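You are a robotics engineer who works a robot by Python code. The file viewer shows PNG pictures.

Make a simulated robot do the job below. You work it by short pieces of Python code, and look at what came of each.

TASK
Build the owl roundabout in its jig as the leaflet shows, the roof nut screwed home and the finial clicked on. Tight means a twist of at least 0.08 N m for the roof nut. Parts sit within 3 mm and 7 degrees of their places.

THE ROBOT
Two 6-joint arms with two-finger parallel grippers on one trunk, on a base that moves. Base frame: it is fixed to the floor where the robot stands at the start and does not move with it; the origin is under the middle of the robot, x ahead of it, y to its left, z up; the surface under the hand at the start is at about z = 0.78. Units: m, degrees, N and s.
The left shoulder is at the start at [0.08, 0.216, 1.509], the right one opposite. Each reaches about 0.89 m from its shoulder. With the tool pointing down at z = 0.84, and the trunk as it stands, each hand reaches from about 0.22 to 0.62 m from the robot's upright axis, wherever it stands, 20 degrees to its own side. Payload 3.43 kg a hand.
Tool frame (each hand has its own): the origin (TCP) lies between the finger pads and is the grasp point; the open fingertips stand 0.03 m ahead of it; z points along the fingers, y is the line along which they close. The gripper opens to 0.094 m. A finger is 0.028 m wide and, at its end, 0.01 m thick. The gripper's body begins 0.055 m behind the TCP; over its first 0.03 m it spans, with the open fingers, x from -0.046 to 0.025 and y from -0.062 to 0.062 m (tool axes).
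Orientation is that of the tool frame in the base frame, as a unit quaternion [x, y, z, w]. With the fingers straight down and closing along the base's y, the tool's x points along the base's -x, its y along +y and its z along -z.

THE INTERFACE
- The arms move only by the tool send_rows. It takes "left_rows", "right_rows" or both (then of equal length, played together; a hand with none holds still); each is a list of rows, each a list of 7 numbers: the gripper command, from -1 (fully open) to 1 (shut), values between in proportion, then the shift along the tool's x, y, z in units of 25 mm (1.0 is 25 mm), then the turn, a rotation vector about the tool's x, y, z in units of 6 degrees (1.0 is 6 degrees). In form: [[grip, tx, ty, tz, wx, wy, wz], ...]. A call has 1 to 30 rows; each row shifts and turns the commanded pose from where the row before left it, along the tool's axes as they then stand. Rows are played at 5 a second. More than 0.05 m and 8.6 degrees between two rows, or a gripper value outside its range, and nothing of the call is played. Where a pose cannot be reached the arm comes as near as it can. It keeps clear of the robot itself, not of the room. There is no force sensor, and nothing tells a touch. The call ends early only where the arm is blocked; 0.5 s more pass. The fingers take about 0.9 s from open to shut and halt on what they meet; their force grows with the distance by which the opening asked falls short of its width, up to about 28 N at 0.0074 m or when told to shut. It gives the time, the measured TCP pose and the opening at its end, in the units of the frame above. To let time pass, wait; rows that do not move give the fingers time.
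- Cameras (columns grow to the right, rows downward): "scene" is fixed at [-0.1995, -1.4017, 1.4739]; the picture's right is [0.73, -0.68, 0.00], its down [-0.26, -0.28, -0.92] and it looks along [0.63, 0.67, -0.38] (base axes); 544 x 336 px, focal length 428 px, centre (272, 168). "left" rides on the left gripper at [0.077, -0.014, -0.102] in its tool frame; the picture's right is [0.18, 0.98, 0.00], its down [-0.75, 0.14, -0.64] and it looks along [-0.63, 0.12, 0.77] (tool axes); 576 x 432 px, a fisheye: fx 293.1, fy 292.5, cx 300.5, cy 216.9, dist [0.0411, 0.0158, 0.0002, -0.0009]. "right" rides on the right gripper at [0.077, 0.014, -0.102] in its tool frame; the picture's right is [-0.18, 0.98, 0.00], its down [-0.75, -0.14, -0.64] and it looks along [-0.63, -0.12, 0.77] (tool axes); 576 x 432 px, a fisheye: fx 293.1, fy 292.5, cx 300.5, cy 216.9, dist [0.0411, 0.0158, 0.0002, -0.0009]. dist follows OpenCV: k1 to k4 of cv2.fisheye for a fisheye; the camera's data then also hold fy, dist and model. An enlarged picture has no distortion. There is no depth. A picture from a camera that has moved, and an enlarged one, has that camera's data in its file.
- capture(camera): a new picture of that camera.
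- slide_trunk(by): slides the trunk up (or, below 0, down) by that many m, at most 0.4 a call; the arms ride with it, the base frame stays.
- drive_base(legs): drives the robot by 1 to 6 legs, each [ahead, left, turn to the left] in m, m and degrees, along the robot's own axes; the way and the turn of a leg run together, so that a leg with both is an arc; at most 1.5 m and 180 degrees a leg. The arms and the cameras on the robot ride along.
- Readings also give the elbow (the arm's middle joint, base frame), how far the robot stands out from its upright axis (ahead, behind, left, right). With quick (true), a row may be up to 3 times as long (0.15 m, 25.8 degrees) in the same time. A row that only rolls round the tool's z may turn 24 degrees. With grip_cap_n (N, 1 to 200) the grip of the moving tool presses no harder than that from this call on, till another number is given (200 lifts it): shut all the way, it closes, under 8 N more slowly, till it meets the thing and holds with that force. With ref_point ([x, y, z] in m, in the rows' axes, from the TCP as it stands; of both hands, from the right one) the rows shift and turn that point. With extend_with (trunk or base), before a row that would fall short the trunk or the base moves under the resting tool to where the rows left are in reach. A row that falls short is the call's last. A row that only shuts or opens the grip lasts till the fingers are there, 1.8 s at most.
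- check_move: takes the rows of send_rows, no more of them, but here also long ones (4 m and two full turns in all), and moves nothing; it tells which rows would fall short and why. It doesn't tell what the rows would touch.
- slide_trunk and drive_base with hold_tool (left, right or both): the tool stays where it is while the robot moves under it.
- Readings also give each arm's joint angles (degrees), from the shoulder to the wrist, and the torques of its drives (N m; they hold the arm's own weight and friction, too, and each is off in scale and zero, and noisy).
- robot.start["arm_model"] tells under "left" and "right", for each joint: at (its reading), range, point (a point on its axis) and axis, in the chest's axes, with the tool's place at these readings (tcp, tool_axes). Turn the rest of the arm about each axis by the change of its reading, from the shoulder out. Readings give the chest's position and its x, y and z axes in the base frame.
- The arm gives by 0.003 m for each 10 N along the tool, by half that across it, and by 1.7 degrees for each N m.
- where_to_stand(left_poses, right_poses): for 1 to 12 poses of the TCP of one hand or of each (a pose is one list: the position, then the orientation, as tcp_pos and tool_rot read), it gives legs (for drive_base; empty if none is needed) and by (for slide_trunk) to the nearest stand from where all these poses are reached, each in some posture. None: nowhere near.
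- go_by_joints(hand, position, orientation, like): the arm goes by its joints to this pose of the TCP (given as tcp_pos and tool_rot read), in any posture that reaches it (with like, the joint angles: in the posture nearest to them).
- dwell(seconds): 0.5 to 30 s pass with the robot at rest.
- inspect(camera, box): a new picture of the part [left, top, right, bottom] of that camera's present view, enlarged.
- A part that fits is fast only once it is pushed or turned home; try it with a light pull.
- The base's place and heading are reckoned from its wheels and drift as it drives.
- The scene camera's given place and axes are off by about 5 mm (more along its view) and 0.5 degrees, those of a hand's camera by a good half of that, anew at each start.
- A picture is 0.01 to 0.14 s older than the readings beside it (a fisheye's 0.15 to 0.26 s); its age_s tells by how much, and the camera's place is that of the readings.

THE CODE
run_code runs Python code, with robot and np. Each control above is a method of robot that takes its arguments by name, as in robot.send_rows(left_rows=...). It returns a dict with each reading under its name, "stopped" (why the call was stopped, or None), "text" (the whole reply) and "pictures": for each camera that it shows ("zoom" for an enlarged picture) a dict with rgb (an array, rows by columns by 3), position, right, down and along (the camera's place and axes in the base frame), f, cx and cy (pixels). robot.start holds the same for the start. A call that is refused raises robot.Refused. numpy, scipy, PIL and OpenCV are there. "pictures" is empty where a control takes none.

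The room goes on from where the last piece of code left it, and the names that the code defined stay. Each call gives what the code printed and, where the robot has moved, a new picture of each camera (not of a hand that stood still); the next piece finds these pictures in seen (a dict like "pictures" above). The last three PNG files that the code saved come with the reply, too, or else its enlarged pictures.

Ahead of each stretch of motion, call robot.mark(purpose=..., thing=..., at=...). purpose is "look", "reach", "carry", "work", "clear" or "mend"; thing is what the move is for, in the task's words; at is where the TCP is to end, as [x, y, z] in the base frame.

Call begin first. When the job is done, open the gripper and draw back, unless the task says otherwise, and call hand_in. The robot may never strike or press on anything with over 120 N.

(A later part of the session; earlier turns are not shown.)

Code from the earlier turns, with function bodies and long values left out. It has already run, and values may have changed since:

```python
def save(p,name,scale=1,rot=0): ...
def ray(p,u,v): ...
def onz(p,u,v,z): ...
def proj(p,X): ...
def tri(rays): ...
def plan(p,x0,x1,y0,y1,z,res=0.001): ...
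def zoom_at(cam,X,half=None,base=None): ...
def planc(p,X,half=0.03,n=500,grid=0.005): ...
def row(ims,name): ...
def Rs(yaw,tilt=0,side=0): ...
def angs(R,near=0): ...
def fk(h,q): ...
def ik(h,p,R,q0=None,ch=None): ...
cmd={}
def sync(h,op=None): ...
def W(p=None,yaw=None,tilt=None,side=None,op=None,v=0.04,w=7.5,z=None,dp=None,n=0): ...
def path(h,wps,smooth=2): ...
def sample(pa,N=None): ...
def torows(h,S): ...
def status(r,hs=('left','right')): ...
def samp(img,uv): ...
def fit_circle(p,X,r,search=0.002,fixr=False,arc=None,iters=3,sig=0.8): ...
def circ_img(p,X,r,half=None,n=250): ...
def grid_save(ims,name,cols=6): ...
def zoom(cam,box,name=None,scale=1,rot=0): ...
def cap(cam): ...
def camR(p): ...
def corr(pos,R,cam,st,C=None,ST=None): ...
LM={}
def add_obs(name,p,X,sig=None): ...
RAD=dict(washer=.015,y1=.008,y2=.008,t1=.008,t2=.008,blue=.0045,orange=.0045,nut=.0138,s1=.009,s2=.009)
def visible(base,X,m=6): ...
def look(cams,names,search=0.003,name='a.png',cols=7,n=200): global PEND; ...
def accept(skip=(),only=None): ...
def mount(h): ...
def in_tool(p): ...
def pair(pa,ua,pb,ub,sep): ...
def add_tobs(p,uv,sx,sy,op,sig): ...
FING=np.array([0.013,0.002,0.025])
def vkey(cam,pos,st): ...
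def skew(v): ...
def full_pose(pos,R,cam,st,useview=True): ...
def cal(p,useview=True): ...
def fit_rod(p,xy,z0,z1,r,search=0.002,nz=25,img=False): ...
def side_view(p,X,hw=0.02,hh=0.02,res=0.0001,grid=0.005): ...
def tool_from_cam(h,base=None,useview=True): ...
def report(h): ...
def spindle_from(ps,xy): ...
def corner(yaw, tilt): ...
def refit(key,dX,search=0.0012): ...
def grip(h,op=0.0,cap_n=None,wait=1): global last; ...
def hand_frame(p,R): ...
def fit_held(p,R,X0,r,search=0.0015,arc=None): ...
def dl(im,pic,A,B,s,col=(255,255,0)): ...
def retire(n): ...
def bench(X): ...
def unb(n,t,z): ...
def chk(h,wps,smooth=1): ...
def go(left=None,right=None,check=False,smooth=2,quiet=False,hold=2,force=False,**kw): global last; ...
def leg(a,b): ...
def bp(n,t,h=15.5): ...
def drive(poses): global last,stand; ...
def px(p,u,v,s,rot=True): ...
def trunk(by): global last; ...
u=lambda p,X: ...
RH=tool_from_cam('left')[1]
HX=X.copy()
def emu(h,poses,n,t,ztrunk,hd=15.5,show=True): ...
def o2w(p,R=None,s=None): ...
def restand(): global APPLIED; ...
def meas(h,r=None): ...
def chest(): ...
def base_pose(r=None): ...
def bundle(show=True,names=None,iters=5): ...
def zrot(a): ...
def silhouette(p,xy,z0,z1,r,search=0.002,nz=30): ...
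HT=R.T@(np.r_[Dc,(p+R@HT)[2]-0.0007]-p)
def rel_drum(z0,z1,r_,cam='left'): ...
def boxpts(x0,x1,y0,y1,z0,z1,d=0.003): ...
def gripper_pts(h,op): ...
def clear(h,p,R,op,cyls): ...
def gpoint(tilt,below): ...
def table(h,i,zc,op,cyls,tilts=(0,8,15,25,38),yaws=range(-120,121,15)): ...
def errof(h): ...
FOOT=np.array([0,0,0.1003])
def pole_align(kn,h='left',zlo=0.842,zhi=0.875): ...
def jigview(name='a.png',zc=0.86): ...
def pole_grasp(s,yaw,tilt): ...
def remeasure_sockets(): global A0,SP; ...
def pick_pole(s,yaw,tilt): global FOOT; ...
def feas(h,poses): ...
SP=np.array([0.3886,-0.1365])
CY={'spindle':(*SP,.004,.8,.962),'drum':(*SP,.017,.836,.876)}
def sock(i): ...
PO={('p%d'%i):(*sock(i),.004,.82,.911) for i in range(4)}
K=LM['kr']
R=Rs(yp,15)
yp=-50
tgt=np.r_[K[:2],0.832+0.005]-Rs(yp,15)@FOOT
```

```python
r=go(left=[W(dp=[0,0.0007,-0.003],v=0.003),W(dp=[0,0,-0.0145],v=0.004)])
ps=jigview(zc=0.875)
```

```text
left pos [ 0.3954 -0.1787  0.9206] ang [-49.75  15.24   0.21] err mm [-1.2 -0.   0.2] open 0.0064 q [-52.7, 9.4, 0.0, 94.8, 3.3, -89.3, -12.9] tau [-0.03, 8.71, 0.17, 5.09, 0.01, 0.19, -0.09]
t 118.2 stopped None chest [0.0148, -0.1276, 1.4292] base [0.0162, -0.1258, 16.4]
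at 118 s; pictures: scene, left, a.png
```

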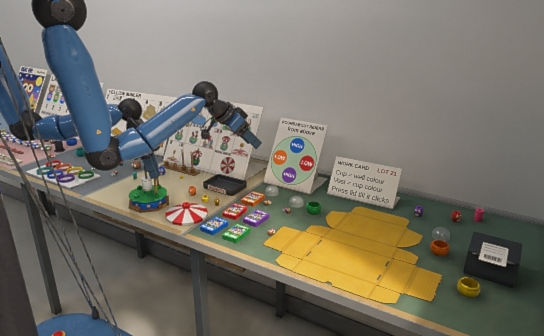

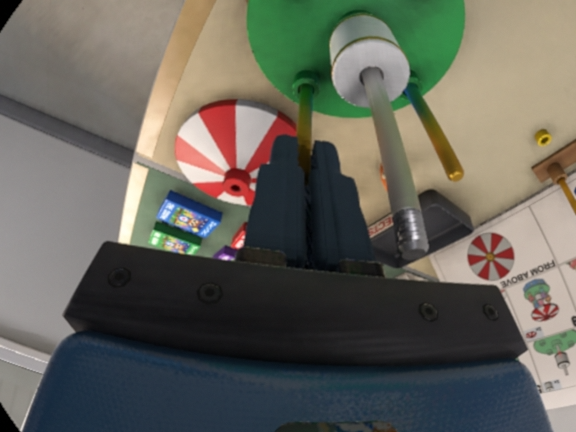

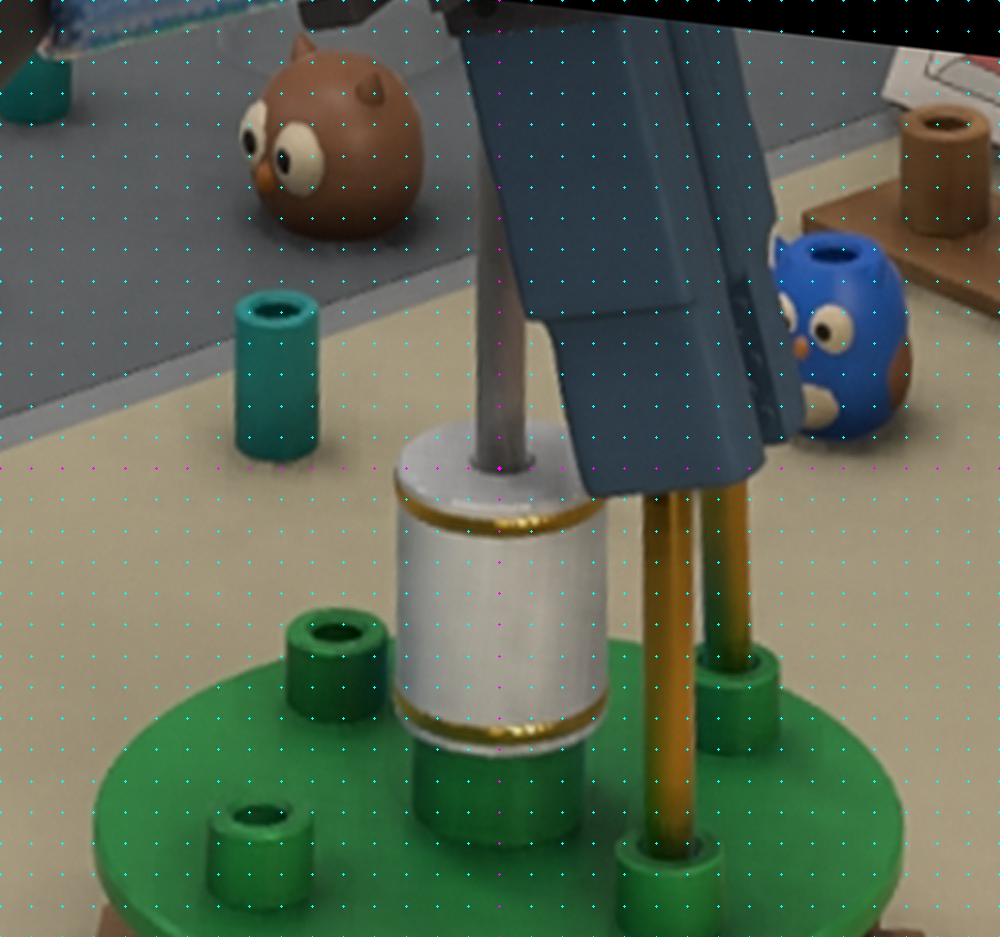

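```python
robot.mark(purpose='clear',thing='pole 2',at=list(cmd['left'][:3]+[0,0,0.04]))
grip('left',0.024,wait=0)
g=pole_grasp('s3',-20,15)
robot.mark(purpose='reach',thing='pole 3',at=list(g))
r=go(left=[W(dp=[0,0,0.045],v=0.02),W([0.475,-0.155,0.975],yaw=-42),W(g+[-0.012,0,0.045],yaw=-20,tilt=15),W(g+[-0.003,0,0.03],v=0.015)],smooth=3)
ps=jigview('c.png',zc=0.875)
look(['left'],['s1','s2','s3','s4','y1'],search=0.003,name='b.png')
pick_pole('s3',-20,15)
remeasure_sockets()
K=LM['kn'];PO={('p%d'%i):(*sock(i),.004,.82,.911) for i in range(4)}
for y in (-60,-45,-35,-25):
    R=Rs(y,15);p=np.r_[sock(2),0.819]-R@FOOT
    print(y,clear('left',p,R,0.024,{**CY,'p0':PO['p0'],'p3':PO['p3']}),feas('left',[(p+[0,0,.04],y,15),(p,y,15)]))
```

```text
left opening 0.0233 t 119.1 None
left pos [0.6269 0.0294 0.918 ] ang [-20.17  14.93   0.08] err mm [-0.1 -0.6  1.3] open 0.0233 q [-22.4, 34.2, 0.0, 56.4, 3.7, -76.2, -14.4] tau [-0.3, 13.02, 0.01, 5.51, 0.06, 0.31, -0.02]
t 122.4 stopped None chest [0.0149, -0.1274, 1.4292] base [0.0162, -0.1258, 16.4]
s1 left d mm [0.61 0.18] r 8.93 e 0.05
s2 left d mm [0.56 0.13] r 8.97 e 0.03
s3 left d mm [0.59 0.02] r 9.01 e 0.04
s4 left d mm [ 0.45 -0.16] r 9.01 e 0.03
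y1 left d mm [ 0.33 -0.01] r 7.99 e 0.02
err [-0.0421 -0.2969  0.5843]
left opening 0.0066 t 125.4 None
s1 left d mm [0.41 1.33] r 8.97 e 0.03
s2 left d mm [0.36 1.38] r 8.99 e 0.02
s4 left d mm [0.19 1.49] r 8.95 e 0.03
y1 left d mm [0.33 1.6 ] r 7.96 e 0.01
foot in tool [0.0256 0.0013 0.0987]
platform centre [ 0.3886 -0.1358] angle 10.36 res 0.24 [0, 1, 2, 3]
-60 (np.float64(0.01002578589034822), 'spindle') ok
-45 (np.float64(0.009768709484698553), 'spindle') ok
-35 (np.float64(0.011309282332088454), 'spindle') ok
-25 (np.float64(0.013593540505016488), 'spindle') body
at 125 s; pictures: scene, left, c.png, b.png
```

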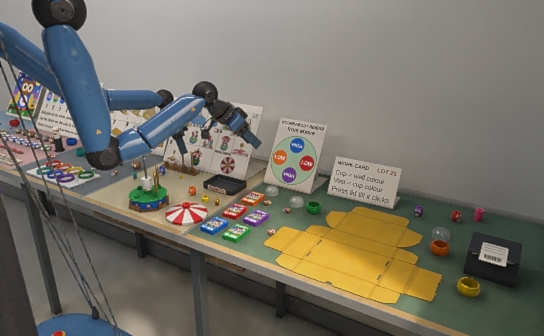

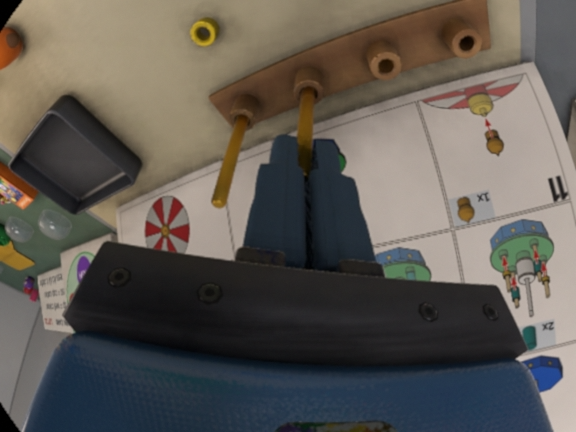

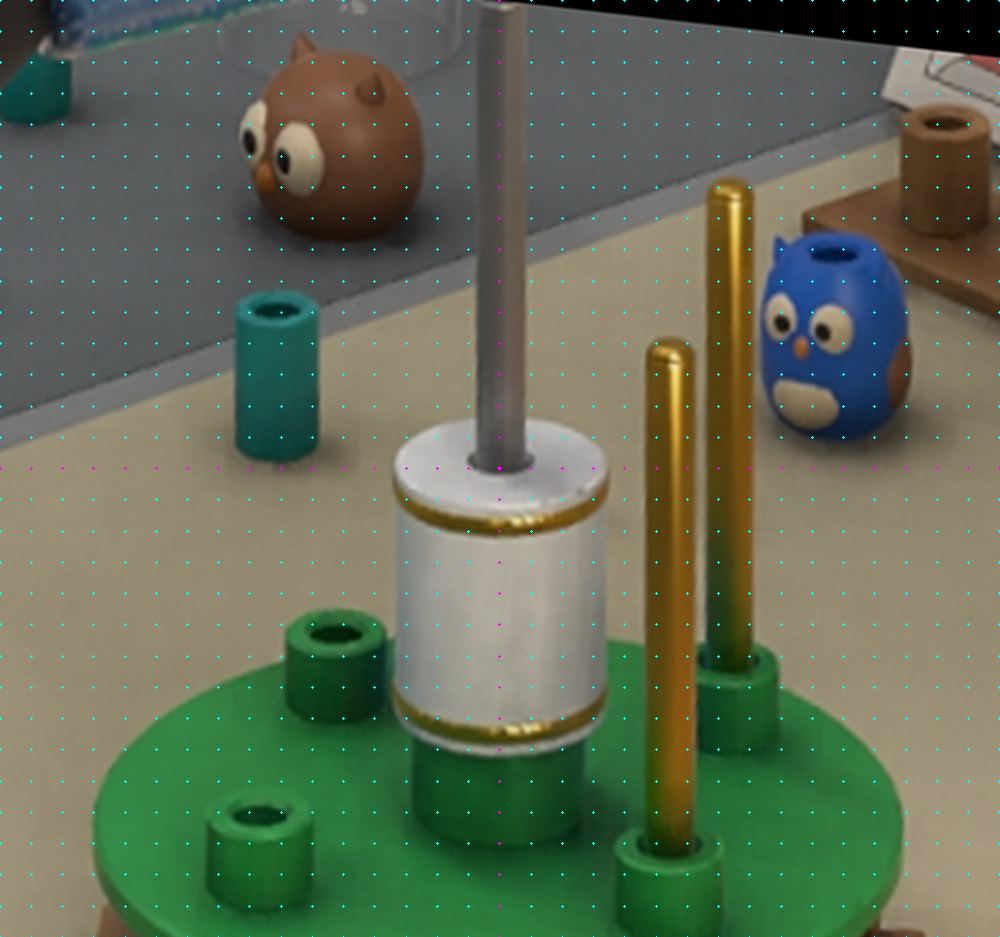

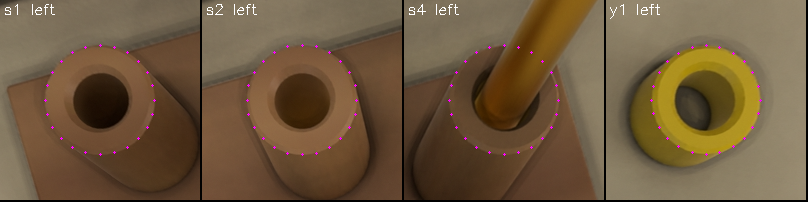

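```python
yp=-42
tgt=np.r_[K[:2],0.832+0.0045]-Rs(yp,15)@FOOT
robot.mark(purpose='carry',thing='pole 3 into the near socket',at=list(tgt-[0,0,0.017]))
r=go(left=[W(dp=[0,0,0.036],v=0.015),W([0.57,0.02,0.955],yaw=-24),W([0.35,-0.06,0.96],yaw=yp+2),W(tgt+[-0.003,0.01,0.018],yaw=yp,v=0.03),W(tgt,v=0.008)],smooth=3)
d=pole_align('kn')
```

```text
left pos [ 0.3437 -0.1446  0.9403] ang [-41.79  15.24   0.03] err mm [ 1.  -1.1  1.8] open 0.0066 q [-54.4, 0.0, 0.0, 109.6, 1.0, -94.3, -3.5] tau [0.37, 5.98, 0.04, 5.46, 0.14, 0.35, -0.12]
t 129.5 stopped None chest [0.0148, -0.1274, 1.4292] base [0.0162, -0.1258, 16.4]
left lateral at foot 0.36 lean -0.10 r 4.0 | socket r 8.36 e 0.07
scene lateral at foot -0.74 lean 0.20 r 3.9 | socket r 8.49 e 0.07
offset mm [ 0.7748 -0.0773] cond 1.2
at 130 s; pictures: scene, left, a.png
```

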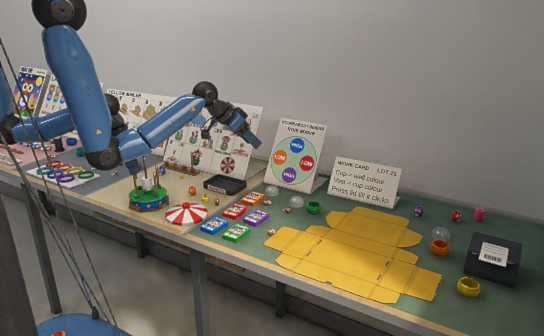

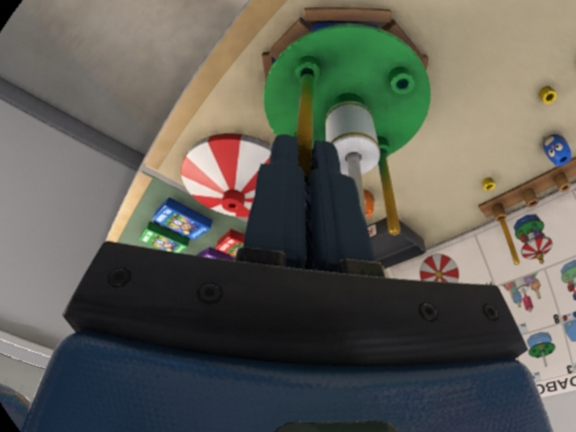

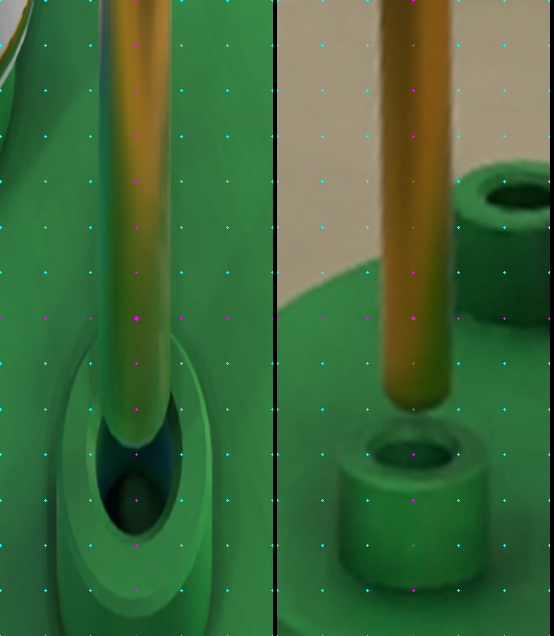

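```python
r=go(left=[W(dp=[-0.0004,0,-0.003],v=0.003),W(dp=[0,0,-0.0105],v=0.004),W(dp=[0.0008,-0.0038,-0.003],v=0.003)])
ps=jigview(zc=0.875);x=remeasure_sockets()
```

```text
left pos [ 0.3434 -0.1475  0.923 ] ang [-41.79  15.24   0.03] err mm [ 0.3 -0.2  1. ] open 0.0066 q [-54.9, -0.1, 0.0, 106.5, 0.8, -91.1, -3.1] tau [-0.13, 6.1, 0.08, 5.39, 0.13, 0.34, -0.05]
t 131.4 stopped None chest [0.0148, -0.1274, 1.4292] base [0.0162, -0.1258, 16.4]
platform centre [ 0.3892 -0.1354] angle 11.97 res 2.39 [0, 1, 2, 3]
at 131 s; pictures: scene, left, a.png
```

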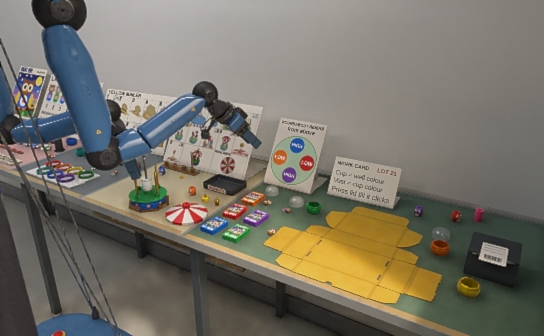

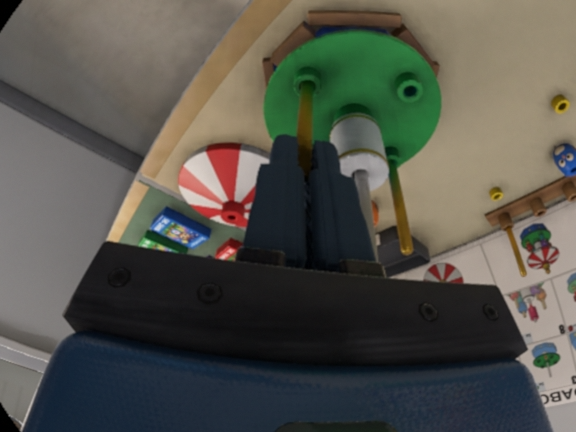

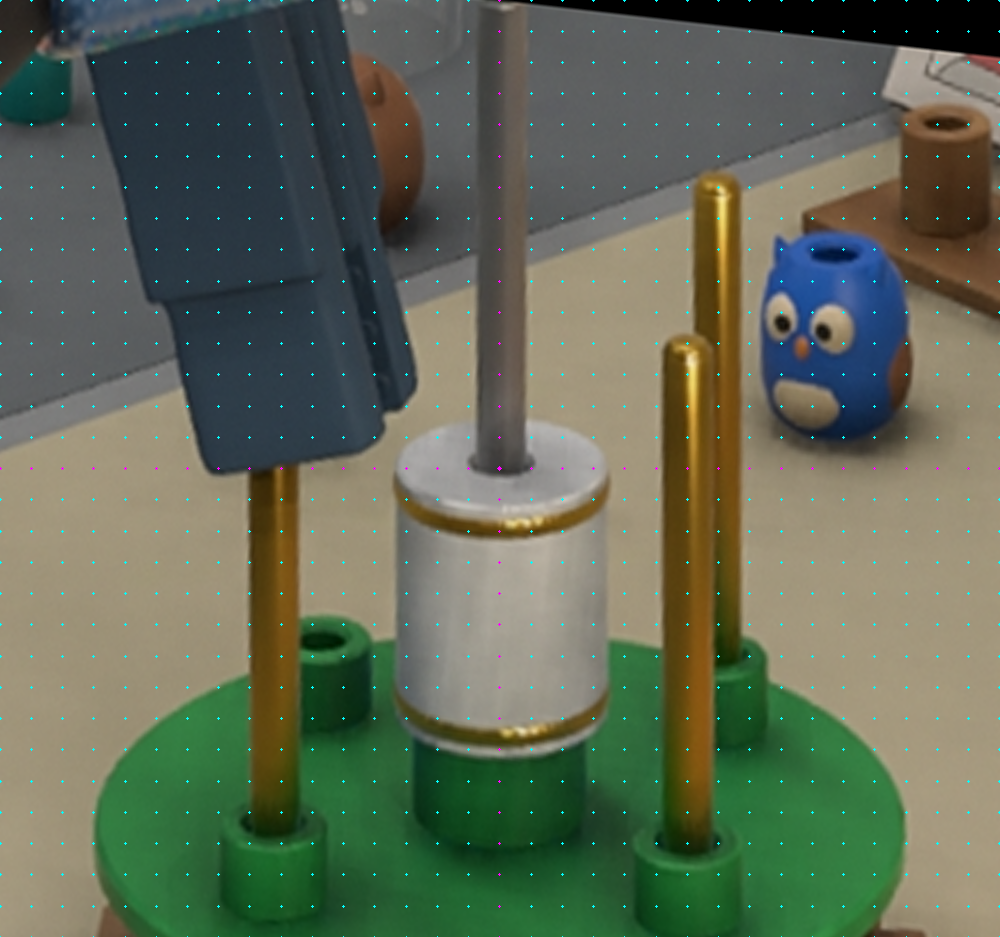

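```python
robot.mark(purpose='clear',thing='pole 3',at=list(cmd['left'][:3]+[0,0,0.04]))
grip('left',0.024,wait=0)
g=pole_grasp('s4',-25,15)
robot.mark(purpose='reach',thing='pole 4',at=list(g))
r=go(left=[W(dp=[-0.004,0.004,0.042],v=0.02),W([0.35,-0.055,0.975],yaw=-40),W(g+[-0.014,0,0.048],yaw=-25,tilt=15),W(g+[-0.003,0,0.03],v=0.015)],smooth=3)
ps=jigview('c.png',zc=0.875)
look(['left'],['s1','s2','s3','s4','y1'],search=0.003,name='b.png')
pick_pole('s4',-25,15)
def set_sockets(c,a):
    for i,n in enumerate(['kf','kl','kn','kr']): LM[n]=np.r_[np.array(c)+0.046*np.array([np.cos(np.radians(a+90*i)),np.sin(np.radians(a+90*i))]),0.8316]
set_sockets([0.3888,-0.136],14.3);x=remeasure_sockets()
K=LM['kl'];PO={('p%d'%i):(*sock(i),.004,.82,.911) for i in range(4)}
yp=-35;R=Rs(yp,15);print(clear('left',np.r_[sock(1),0.819]-R@FOOT,R,0.024,{**CY,**{k:v for k,v in PO.items() if k!='p1'}}))
tgt=np.r_[K[:2],0.832+0.004]-Rs(yp,15)@FOOT
robot.mark(purpose='carry',thing='pole 4 into the left socket',at=list(tgt-[0,0,0.017]))
r=go(left=[W(dp=[0,0,0.036],v=0.015),W([0.58,-0.015,0.955],yaw=-27),W([0.40,-0.045,0.96],yaw=yp),W(tgt+[0.002,0.008,0.016],yaw=yp,v=0.025),W(tgt,v=0.008)],smooth=3)
d=pole_align('kl')
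```

```text
left opening 0.0236 t 132.2 None
left pos [ 0.6378 -0.0153  0.9191] ang [-25.13  15.43   0.01] err mm [-2.9  0.6  2.5] open 0.0236 q [-26.3, 38.5, 0.0, 48.8, 4.1, -72.5, -15.7] tau [-0.55, 13.66, 0.03, 5.47, 0.08, 0.31, -0.01]
t 135.7 stopped None chest [0.0149, -0.1275, 1.4292] base [0.0162, -0.1258, 16.4]
s2 left d mm [ 0.77 -0.31] r 9.05 e 0.03
s3 left d mm [ 0.9  -0.81] r 8.96 e 0.05
s4 left d mm [ 1.14 -1.13] r 9.06 e 0.03
err [-2.4444  0.2005  1.3561]
left opening 0.0068 t 138.4 None
s1 left d mm [0.49 0.84] r 9.05 e 0.04
s2 left d mm [0.48 0.54] r 9.04 e 0.02
s3 left d mm [0.48 0.28] r 9.04 e 0.02
foot in tool [0.0243 0.0006 0.0988]
platform centre [ 0.3886 -0.1364] angle 14.54 res 0.46 [0, 1, 2, 3]
(np.float64(0.01326337283052232), 'spindle')
left pos [ 0.3743 -0.0907  0.9381] ang [-34.76  15.37  -0.25] err mm [-1.1 -0.   0.4] open 0.0068 q [-45.0, -0.6, 0.0, 109.9, 1.7, -94.1, -5.6] tau [0.33, 5.81, 0.11, 5.13, 0.13, 0.44, -0.08]
t 141.8 stopped None chest [0.0149, -0.1274, 1.4292] base [0.0162, -0.1258, 16.4]
left lateral at foot 0.13 lean 0.10 r 4.0 | socket r 8.49 e 0.02
scene lateral at foot 1.04 lean 0.20 r 4.3 | socket r 8.31 e 0.07
offset mm [-0.8707  0.5923] cond 1.1
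at 142 s; pictures: scene, left, c.png, b.png, a.png
```

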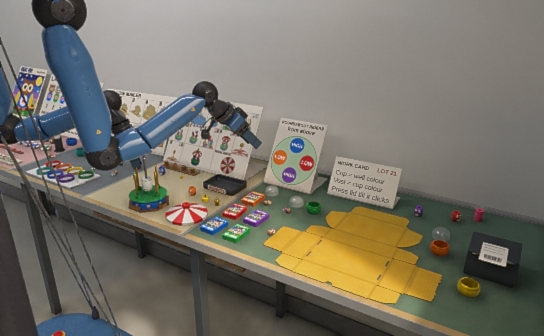

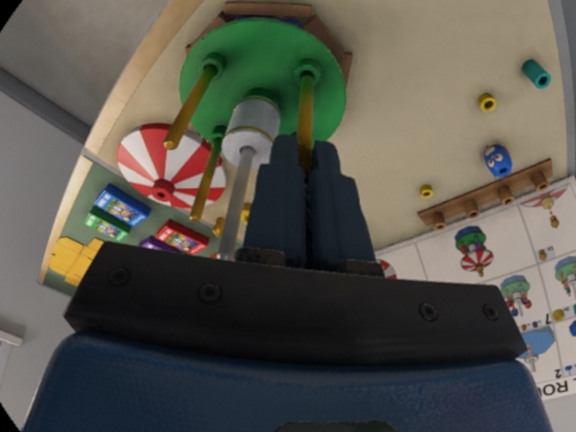

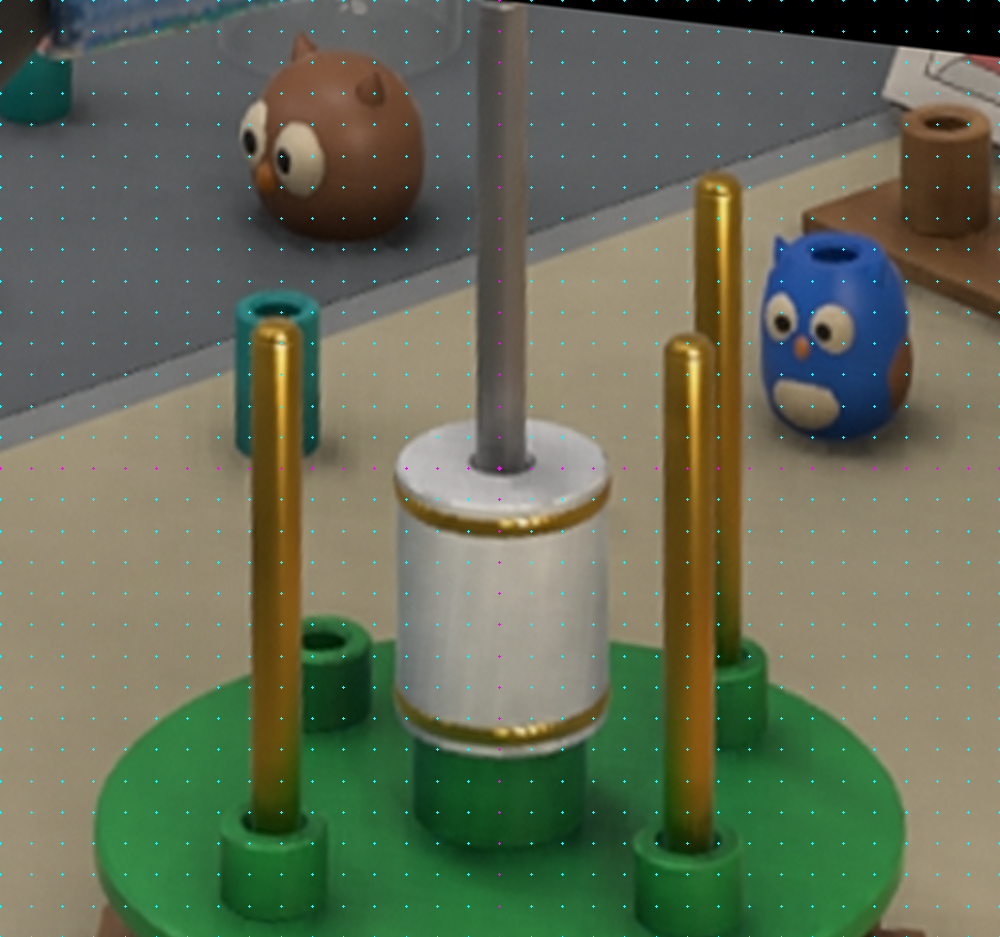

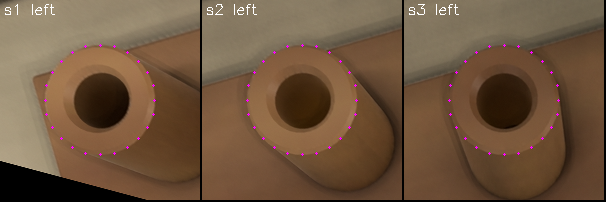

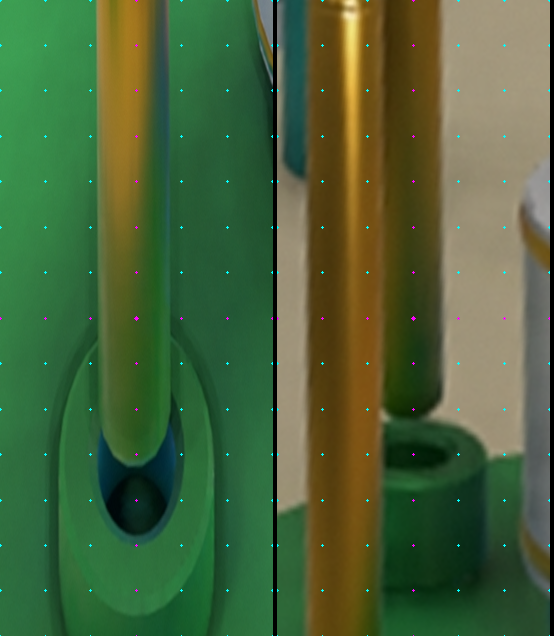

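```python
r=go(left=[W(dp=[0.0002,-0.0002,-0.003],v=0.003),W(dp=[0,0,-0.0132],v=0.004)])
ps=jigview(zc=0.875)
look(['left'],['y1','y2','t1','blue','s1','s2','s3','s4'],search=0.003,name='b.png')
```

```text
left pos [ 0.3762 -0.0898  0.9205] ang [-34.76  15.37  -0.25] err mm [ 0.6  1.1 -1. ] open 0.0068 q [-44.9, -1.1, 0.0, 107.4, 1.8, -91.1, -5.8] tau [-0.6, 6.52, 0.19, 5.11, -0.06, 0.19, -0.03]
t 143.5 stopped None chest [0.0148, -0.1274, 1.4292] base [0.0162, -0.1258, 16.4]
y1 left d mm [1.29 0.58] r 7.99 e 0.02
y2 left d mm [0.9  0.78] r 7.99 e 0.02
t1 left d mm [0.71 0.89] r 7.99 e 0.03
blue left d mm [1.13 0.81] r 4.34 e 0.05
s1 left d mm [1.57 1.21] r 9.09 e 0.05
s2 left d mm [2.01 1.23] r 9.09 e 0.04
s3 left d mm [2.07 1.02] r 9.1 e 0.04
s4 left d mm [2.11 0.91] r 9.08 e 0.04
at 144 s; pictures: scene, left, a.png, b.png
```

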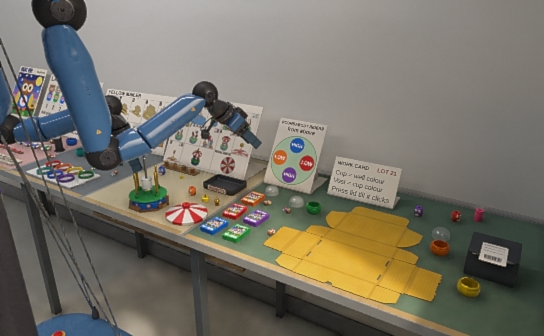

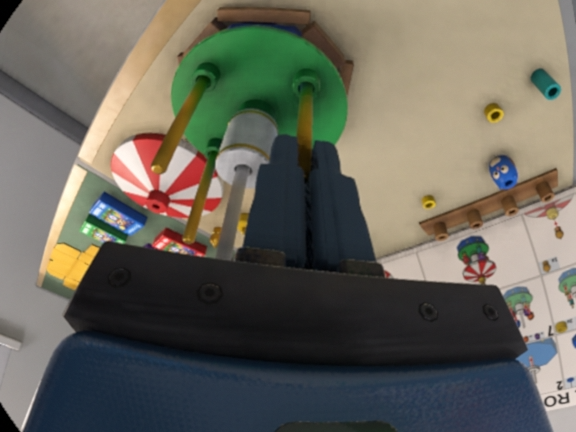

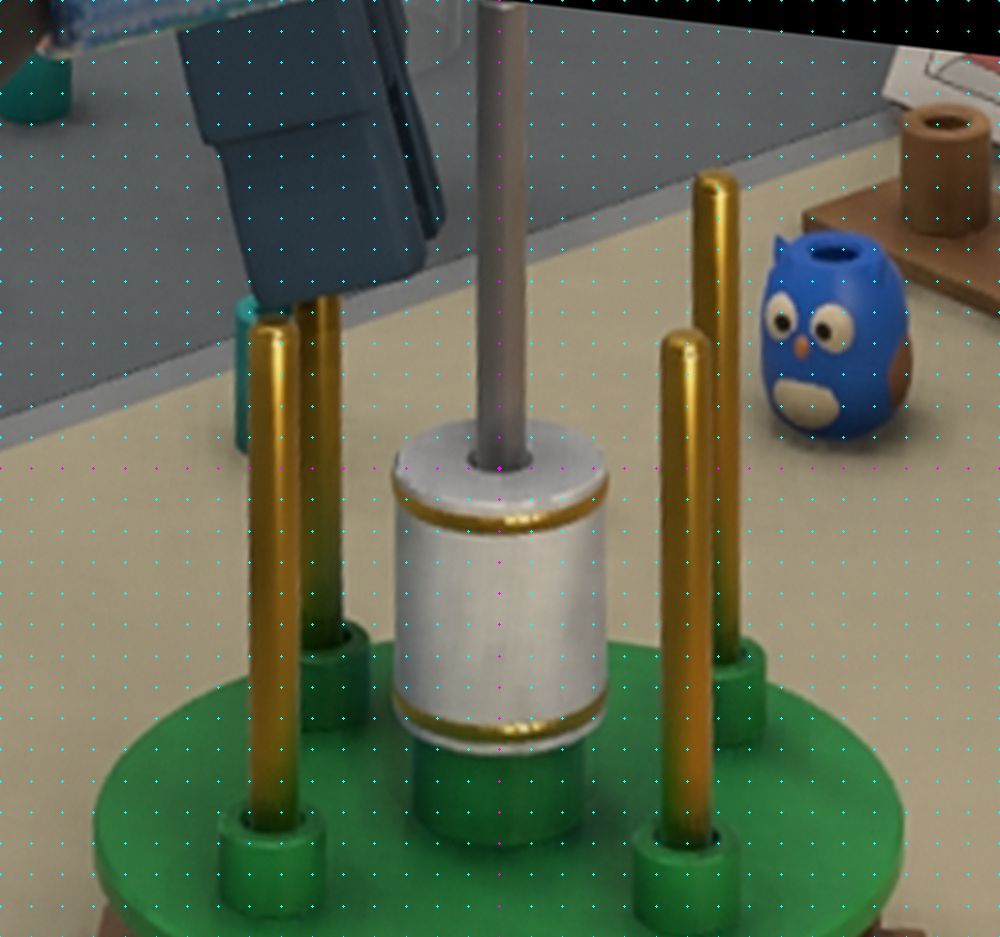

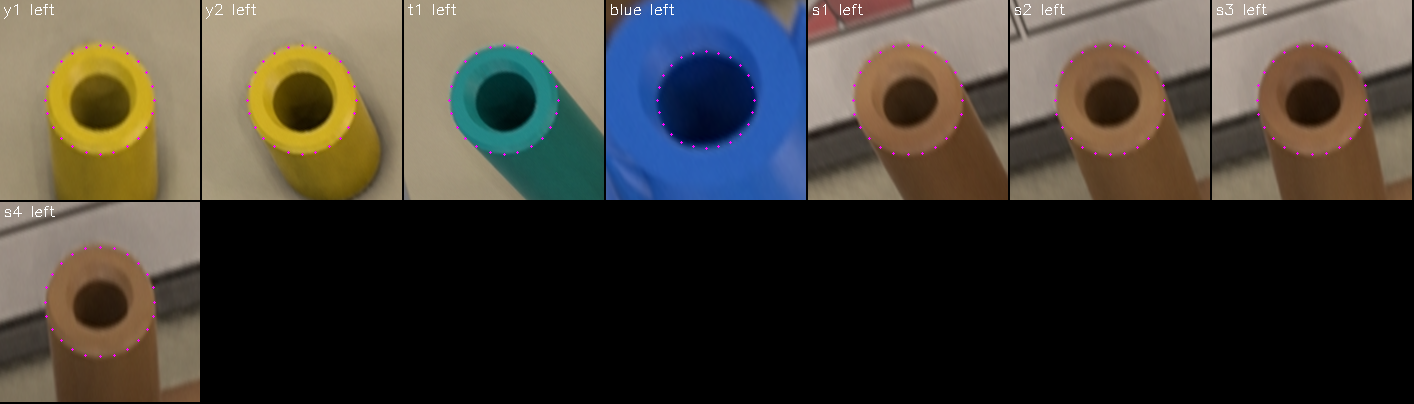

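```python
accept();bundle(show=False)
robot.mark(purpose='clear',thing='pole 4',at=list(cmd['left'][:3]+[0,0,0.04]))
grip('left',0.024,wait=0)
ZT=LM['y1'][2]+0.0004-0.010;print('table',ZT,LM['t1'],LM['y2'],LM['blue'])
def grasp_at(xy,zc,yaw,tilt): return np.r_[xy[:2],zc]-Rs(yaw,tilt)@gpoint(tilt,0)
g=grasp_at(LM['y1'],ZT+0.0013,-50,15)
robot.mark(purpose='reach',thing='yellow spacer 1',at=list(g))
r=go(left=[W(dp=[-0.004,0.004,0.04],v=0.02),W([0.42,-0.03,0.96],yaw=-40),W(g+[-0.015,0.008,0.06],yaw=-50,op=0.032),W(g+[-0.002,0.002,0.018],v=0.02)],smooth=3)
ps=jigview('c.png',zc=0.875)
look(['left'],['y1','s4','s3','orange','nut'],search=0.003,name='b.png')
```

```text
left opening 0.0236 t 144.3 None
table 0.7798783753706041 [0.4488 0.0913 0.8056] [0.4751 0.0461 0.7895] [0.5481 0.0575 0.8113]
left pos [ 0.5852 -0.0241  0.8317] ang [-49.71  15.02   0.37] err mm [ 0.9 -0.3  1.1] open 0.0316 q [-26.1, 33.5, 0.0, 41.8, 10.4, -63.9, -43.5] tau [-0.47, 12.44, 0.16, 5.1, 0.18, 0.12, 0.0]
t 147.4 stopped None chest [0.0149, -0.1275, 1.4292] base [0.0162, -0.1258, 16.4]
y1 left d mm [-0.3  -0.95] r 8.03 e 0.02
s4 left d mm [0.96 2.1 ] r 9.06 e 0.15
s3 left d mm [-0.06 -0.73] r 9.05 e 0.03
orange left d mm [-0.43 -2.15] r 4.13 e 0.1
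nut left d mm [-0.24 -3.05] r 13.96 e 0.11
at 147 s; pictures: scene, left, c.png, b.png
```

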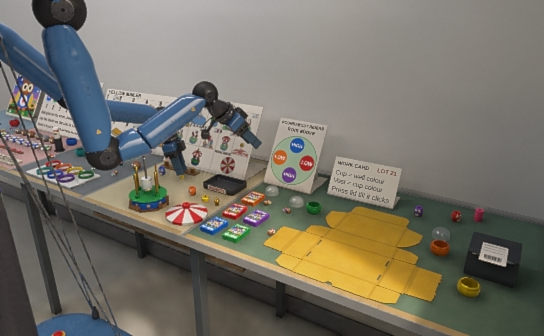

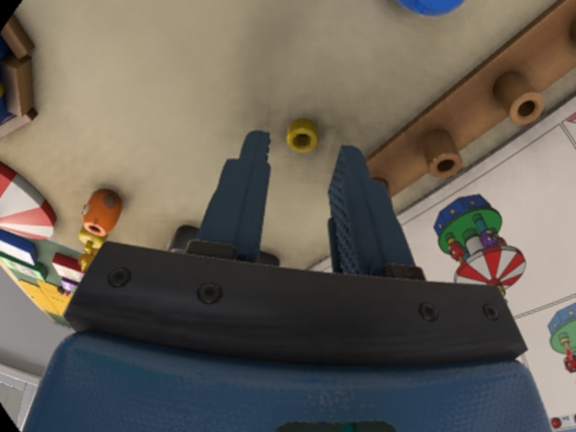

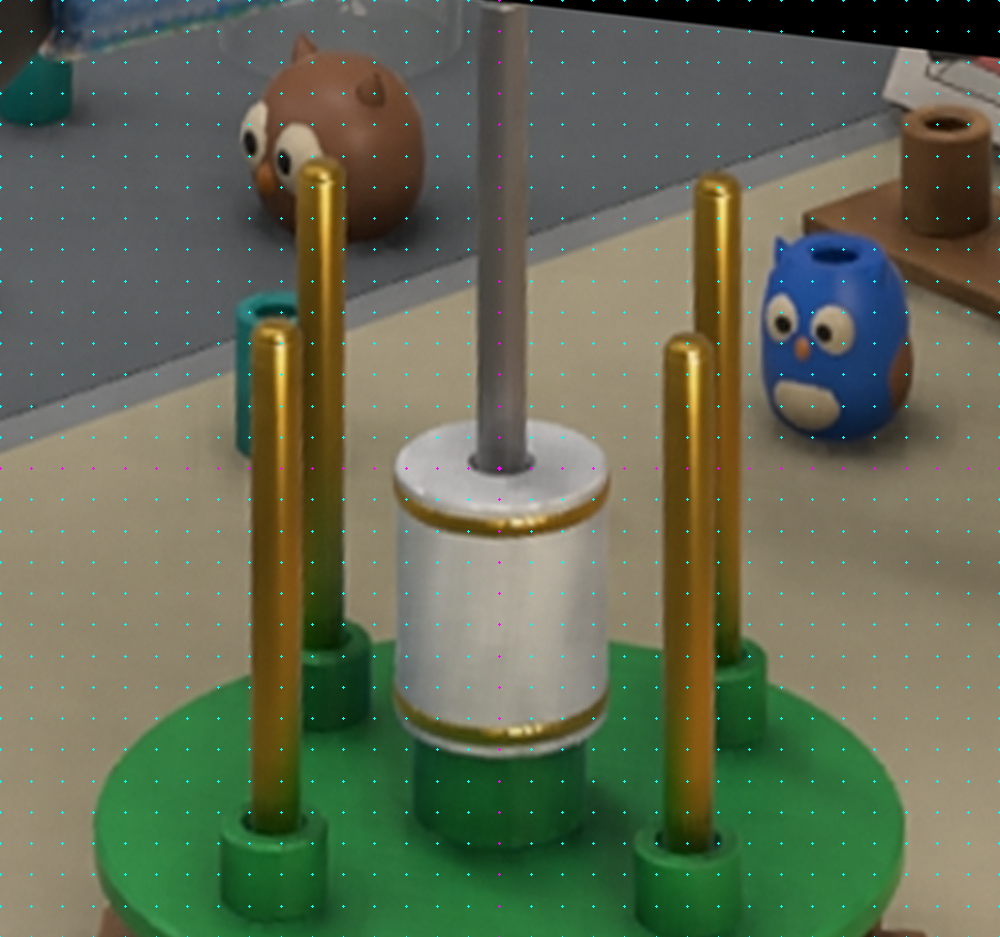

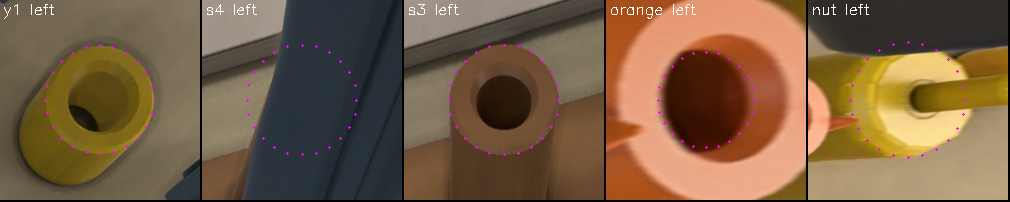

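```python
def pick_ring(h,n,yaw,tilt,zc,refs,capn=14,skip=()):
    """close on a ring-shaped part; leaves HT = centre of its top in the tool frame"""
    global HT,RH,HX
    accept(skip=skip);bundle(show=False);e=errof(h);print('err',e*1000)
    g=grasp_at(LM[n],zc,yaw,tilt)
    go(**{h:[W(g-0.6*e,v=0.008)]},hold=0,quiet=True);grip(h,0.0,capn)
    retire(n)
    look([h],refs,search=0.003,name='b.png');accept();bundle(show=False)
    p,R=tool_from_cam(h);RH=R.copy()
    pic=cal(zoom_at(h,LM[n],half=35))
    X,rr,e,q=fit_held(pic,RH,LM[n]-p,RAD[n],0.003)
    HX=X.copy();HT=RH.T@X
    print('held',HT,'r',round(rr*1000,2),'e',round(e,2),'corner z',(p+R@[FING[0],0,FING[2]])[2])
    return circ_img(q,X,rr,n=400)
im=pick_ring('left','y1',-50,15,ZT+0.0013,['s3','s2','blue'],skip=['s4','orange','nut']);save(im,'c.png')
x=remeasure_sockets()
ZPT=0.9103
yp=A0-90
tgt=np.r_[sock(1),ZPT+0.005+0.0096]-Rs(yp,15)@HT
PO={('p%d'%i):(*sock(i),.004,.82,.911) for i in range(4)}
print(clear('left',tgt-[0,0,0.083],Rs(yp,15),0.028,{**CY,**{k:v for k,v in PO.items() if k!='p1'}}))
robot.mark(purpose='carry',thing='yellow spacer onto the left pole',at=list(tgt-[0,0,0.083]))
r=go(left=[W(dp=[-0.003,0,0.03],v=0.02),W([0.45,-0.035,0.955],yaw=yp+5),W(tgt+[0.004,0.006,0.012],yaw=yp,v=0.025),W(tgt,v=0.008)],smooth=3)
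T=np.r_[sock(1),ZPT]
V={c:cal(zoom_at(c,T,half=25 if c=='scene' else 40)) for c in ['left','scene']}
row([side_view(V[c],T,0.02,0.025,0.00008) for c in V],'a.png')
```

```text
err [-0.1613  0.1469  1.54  ]
left opening 0.014 t 150.2 None
s3 left d mm [0.41 1.49] r 9.03 e 0.04
s2 left d mm [0.4  1.35] r 9.02 e 0.05
held [0.0054 0.0001 0.0229] r 7.9 e 0.12 corner z 0.7816132505870322
platform centre [ 0.3884 -0.1367] angle 14.68 res 0.31 [0, 1, 2, 3]
(np.float64(0.011794695036516926), 'drum')
left pos [ 0.3771 -0.0937  0.95  ] ang [-75.23  15.     0.1 ] err mm [ 0.7 -2.3  1.6] open 0.014 q [-40.1, 3.2, 0.0, 107.7, 11.8, -101.1, -47.9] tau [0.1, 6.96, -0.04, 5.19, 0.28, 0.23, -0.06]
t 153.5 stopped None chest [0.0148, -0.1274, 1.4292] base [0.0162, -0.1258, 16.4]
at 154 s; pictures: scene, left, b.png, c.png, a.png
```

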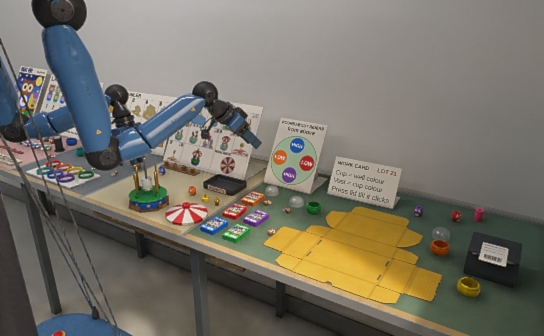

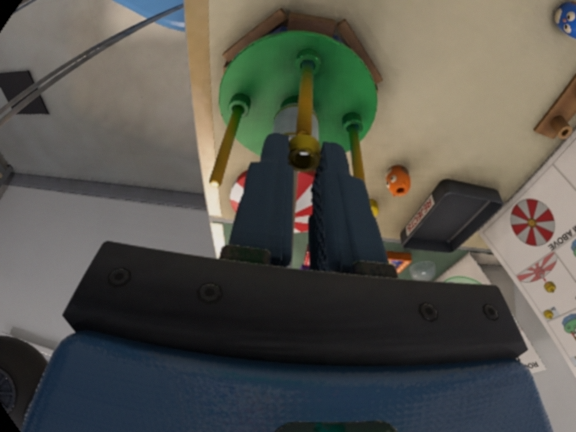

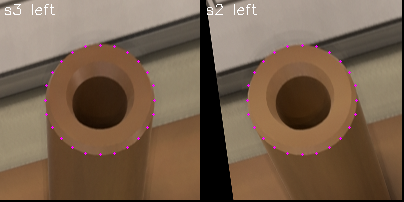

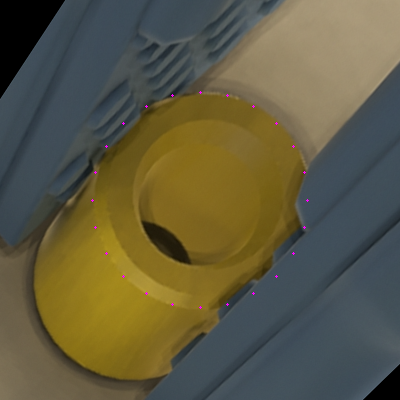

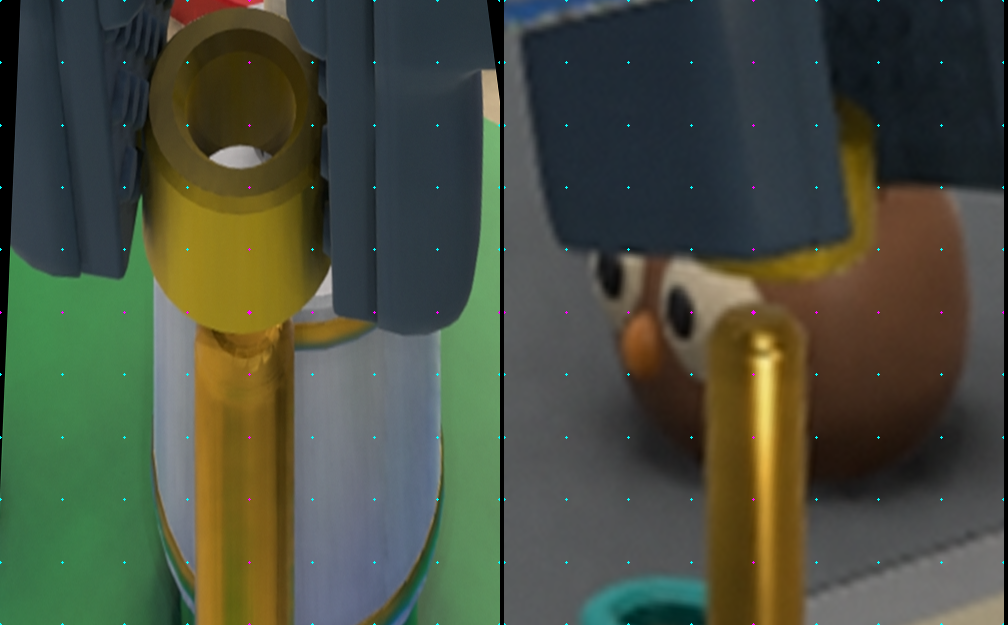

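```python
r=go(left=[W(dp=[-0.0008,0.0012,-0.003],v=0.003),W(dp=[0,0,-0.016],v=0.004)])
V={c:cal(zoom_at(c,T,half=25 if c=='scene' else 40)) for c in ['left','scene']}
row([side_view(V[c],T-[0,0,0.008],0.02,0.025,0.00008) for c in V],'a.png')
```

```text
left pos [ 0.3757 -0.0895  0.9309] ang [-75.23  15.     0.1 ] err mm [0.1 0.7 1.5] open 0.014 q [-39.9, 2.1, 0.0, 105.6, 11.7, -98.0, -48.9] tau [-0.32, 7.0, 0.07, 5.26, 0.28, 0.16, -0.02]
t 155.4 stopped None chest [0.0148, -0.1273, 1.4292] base [0.0162, -0.1258, 16.4]
at 155 s; pictures: scene, left, a.png
```

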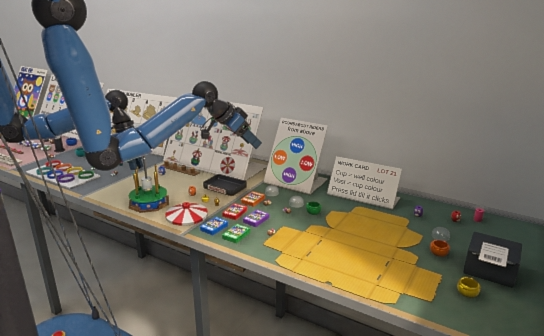

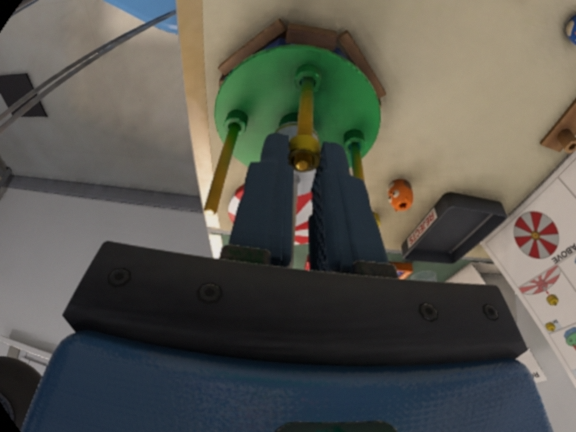

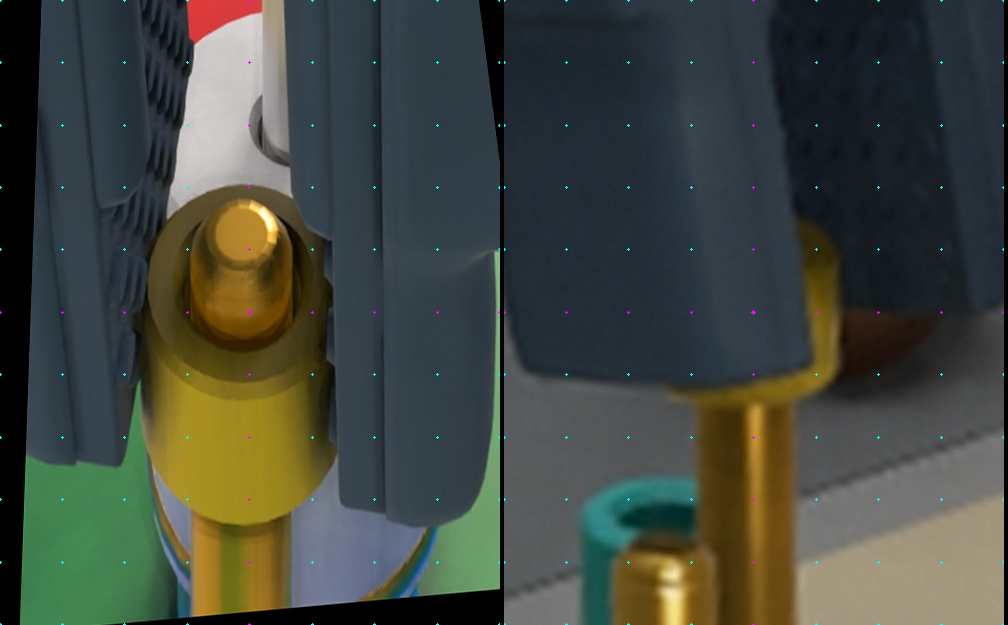

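```python
r=go(left=[W(dp=[0.0003,-0.0004,-0.058],v=0.016),W(dp=[0,0,-0.007],v=0.004)],smooth=2)
ps=jigview('c.png',zc=0.875)
pl=cal(zoom_at('left',np.r_[sock(1),0.836],half=40));save(side_view(pl,np.r_[sock(1),0.836],0.02,0.025,0.00008),'a.png')
```

```text
left pos [ 0.3767 -0.0922  0.8651] ang [-75.23  15.     0.1 ] err mm [ 0.8 -1.6  0.7] open 0.014 q [-40.2, 1.4, 0.0, 94.6, 11.6, -86.5, -50.9] tau [0.41, 7.07, 0.14, 5.16, 0.44, 0.31, -0.09]
t 157.4 stopped None chest [0.0148, -0.1274, 1.4292] base [0.0162, -0.1258, 16.4]
at 157 s; pictures: scene, left, c.png, a.png
```

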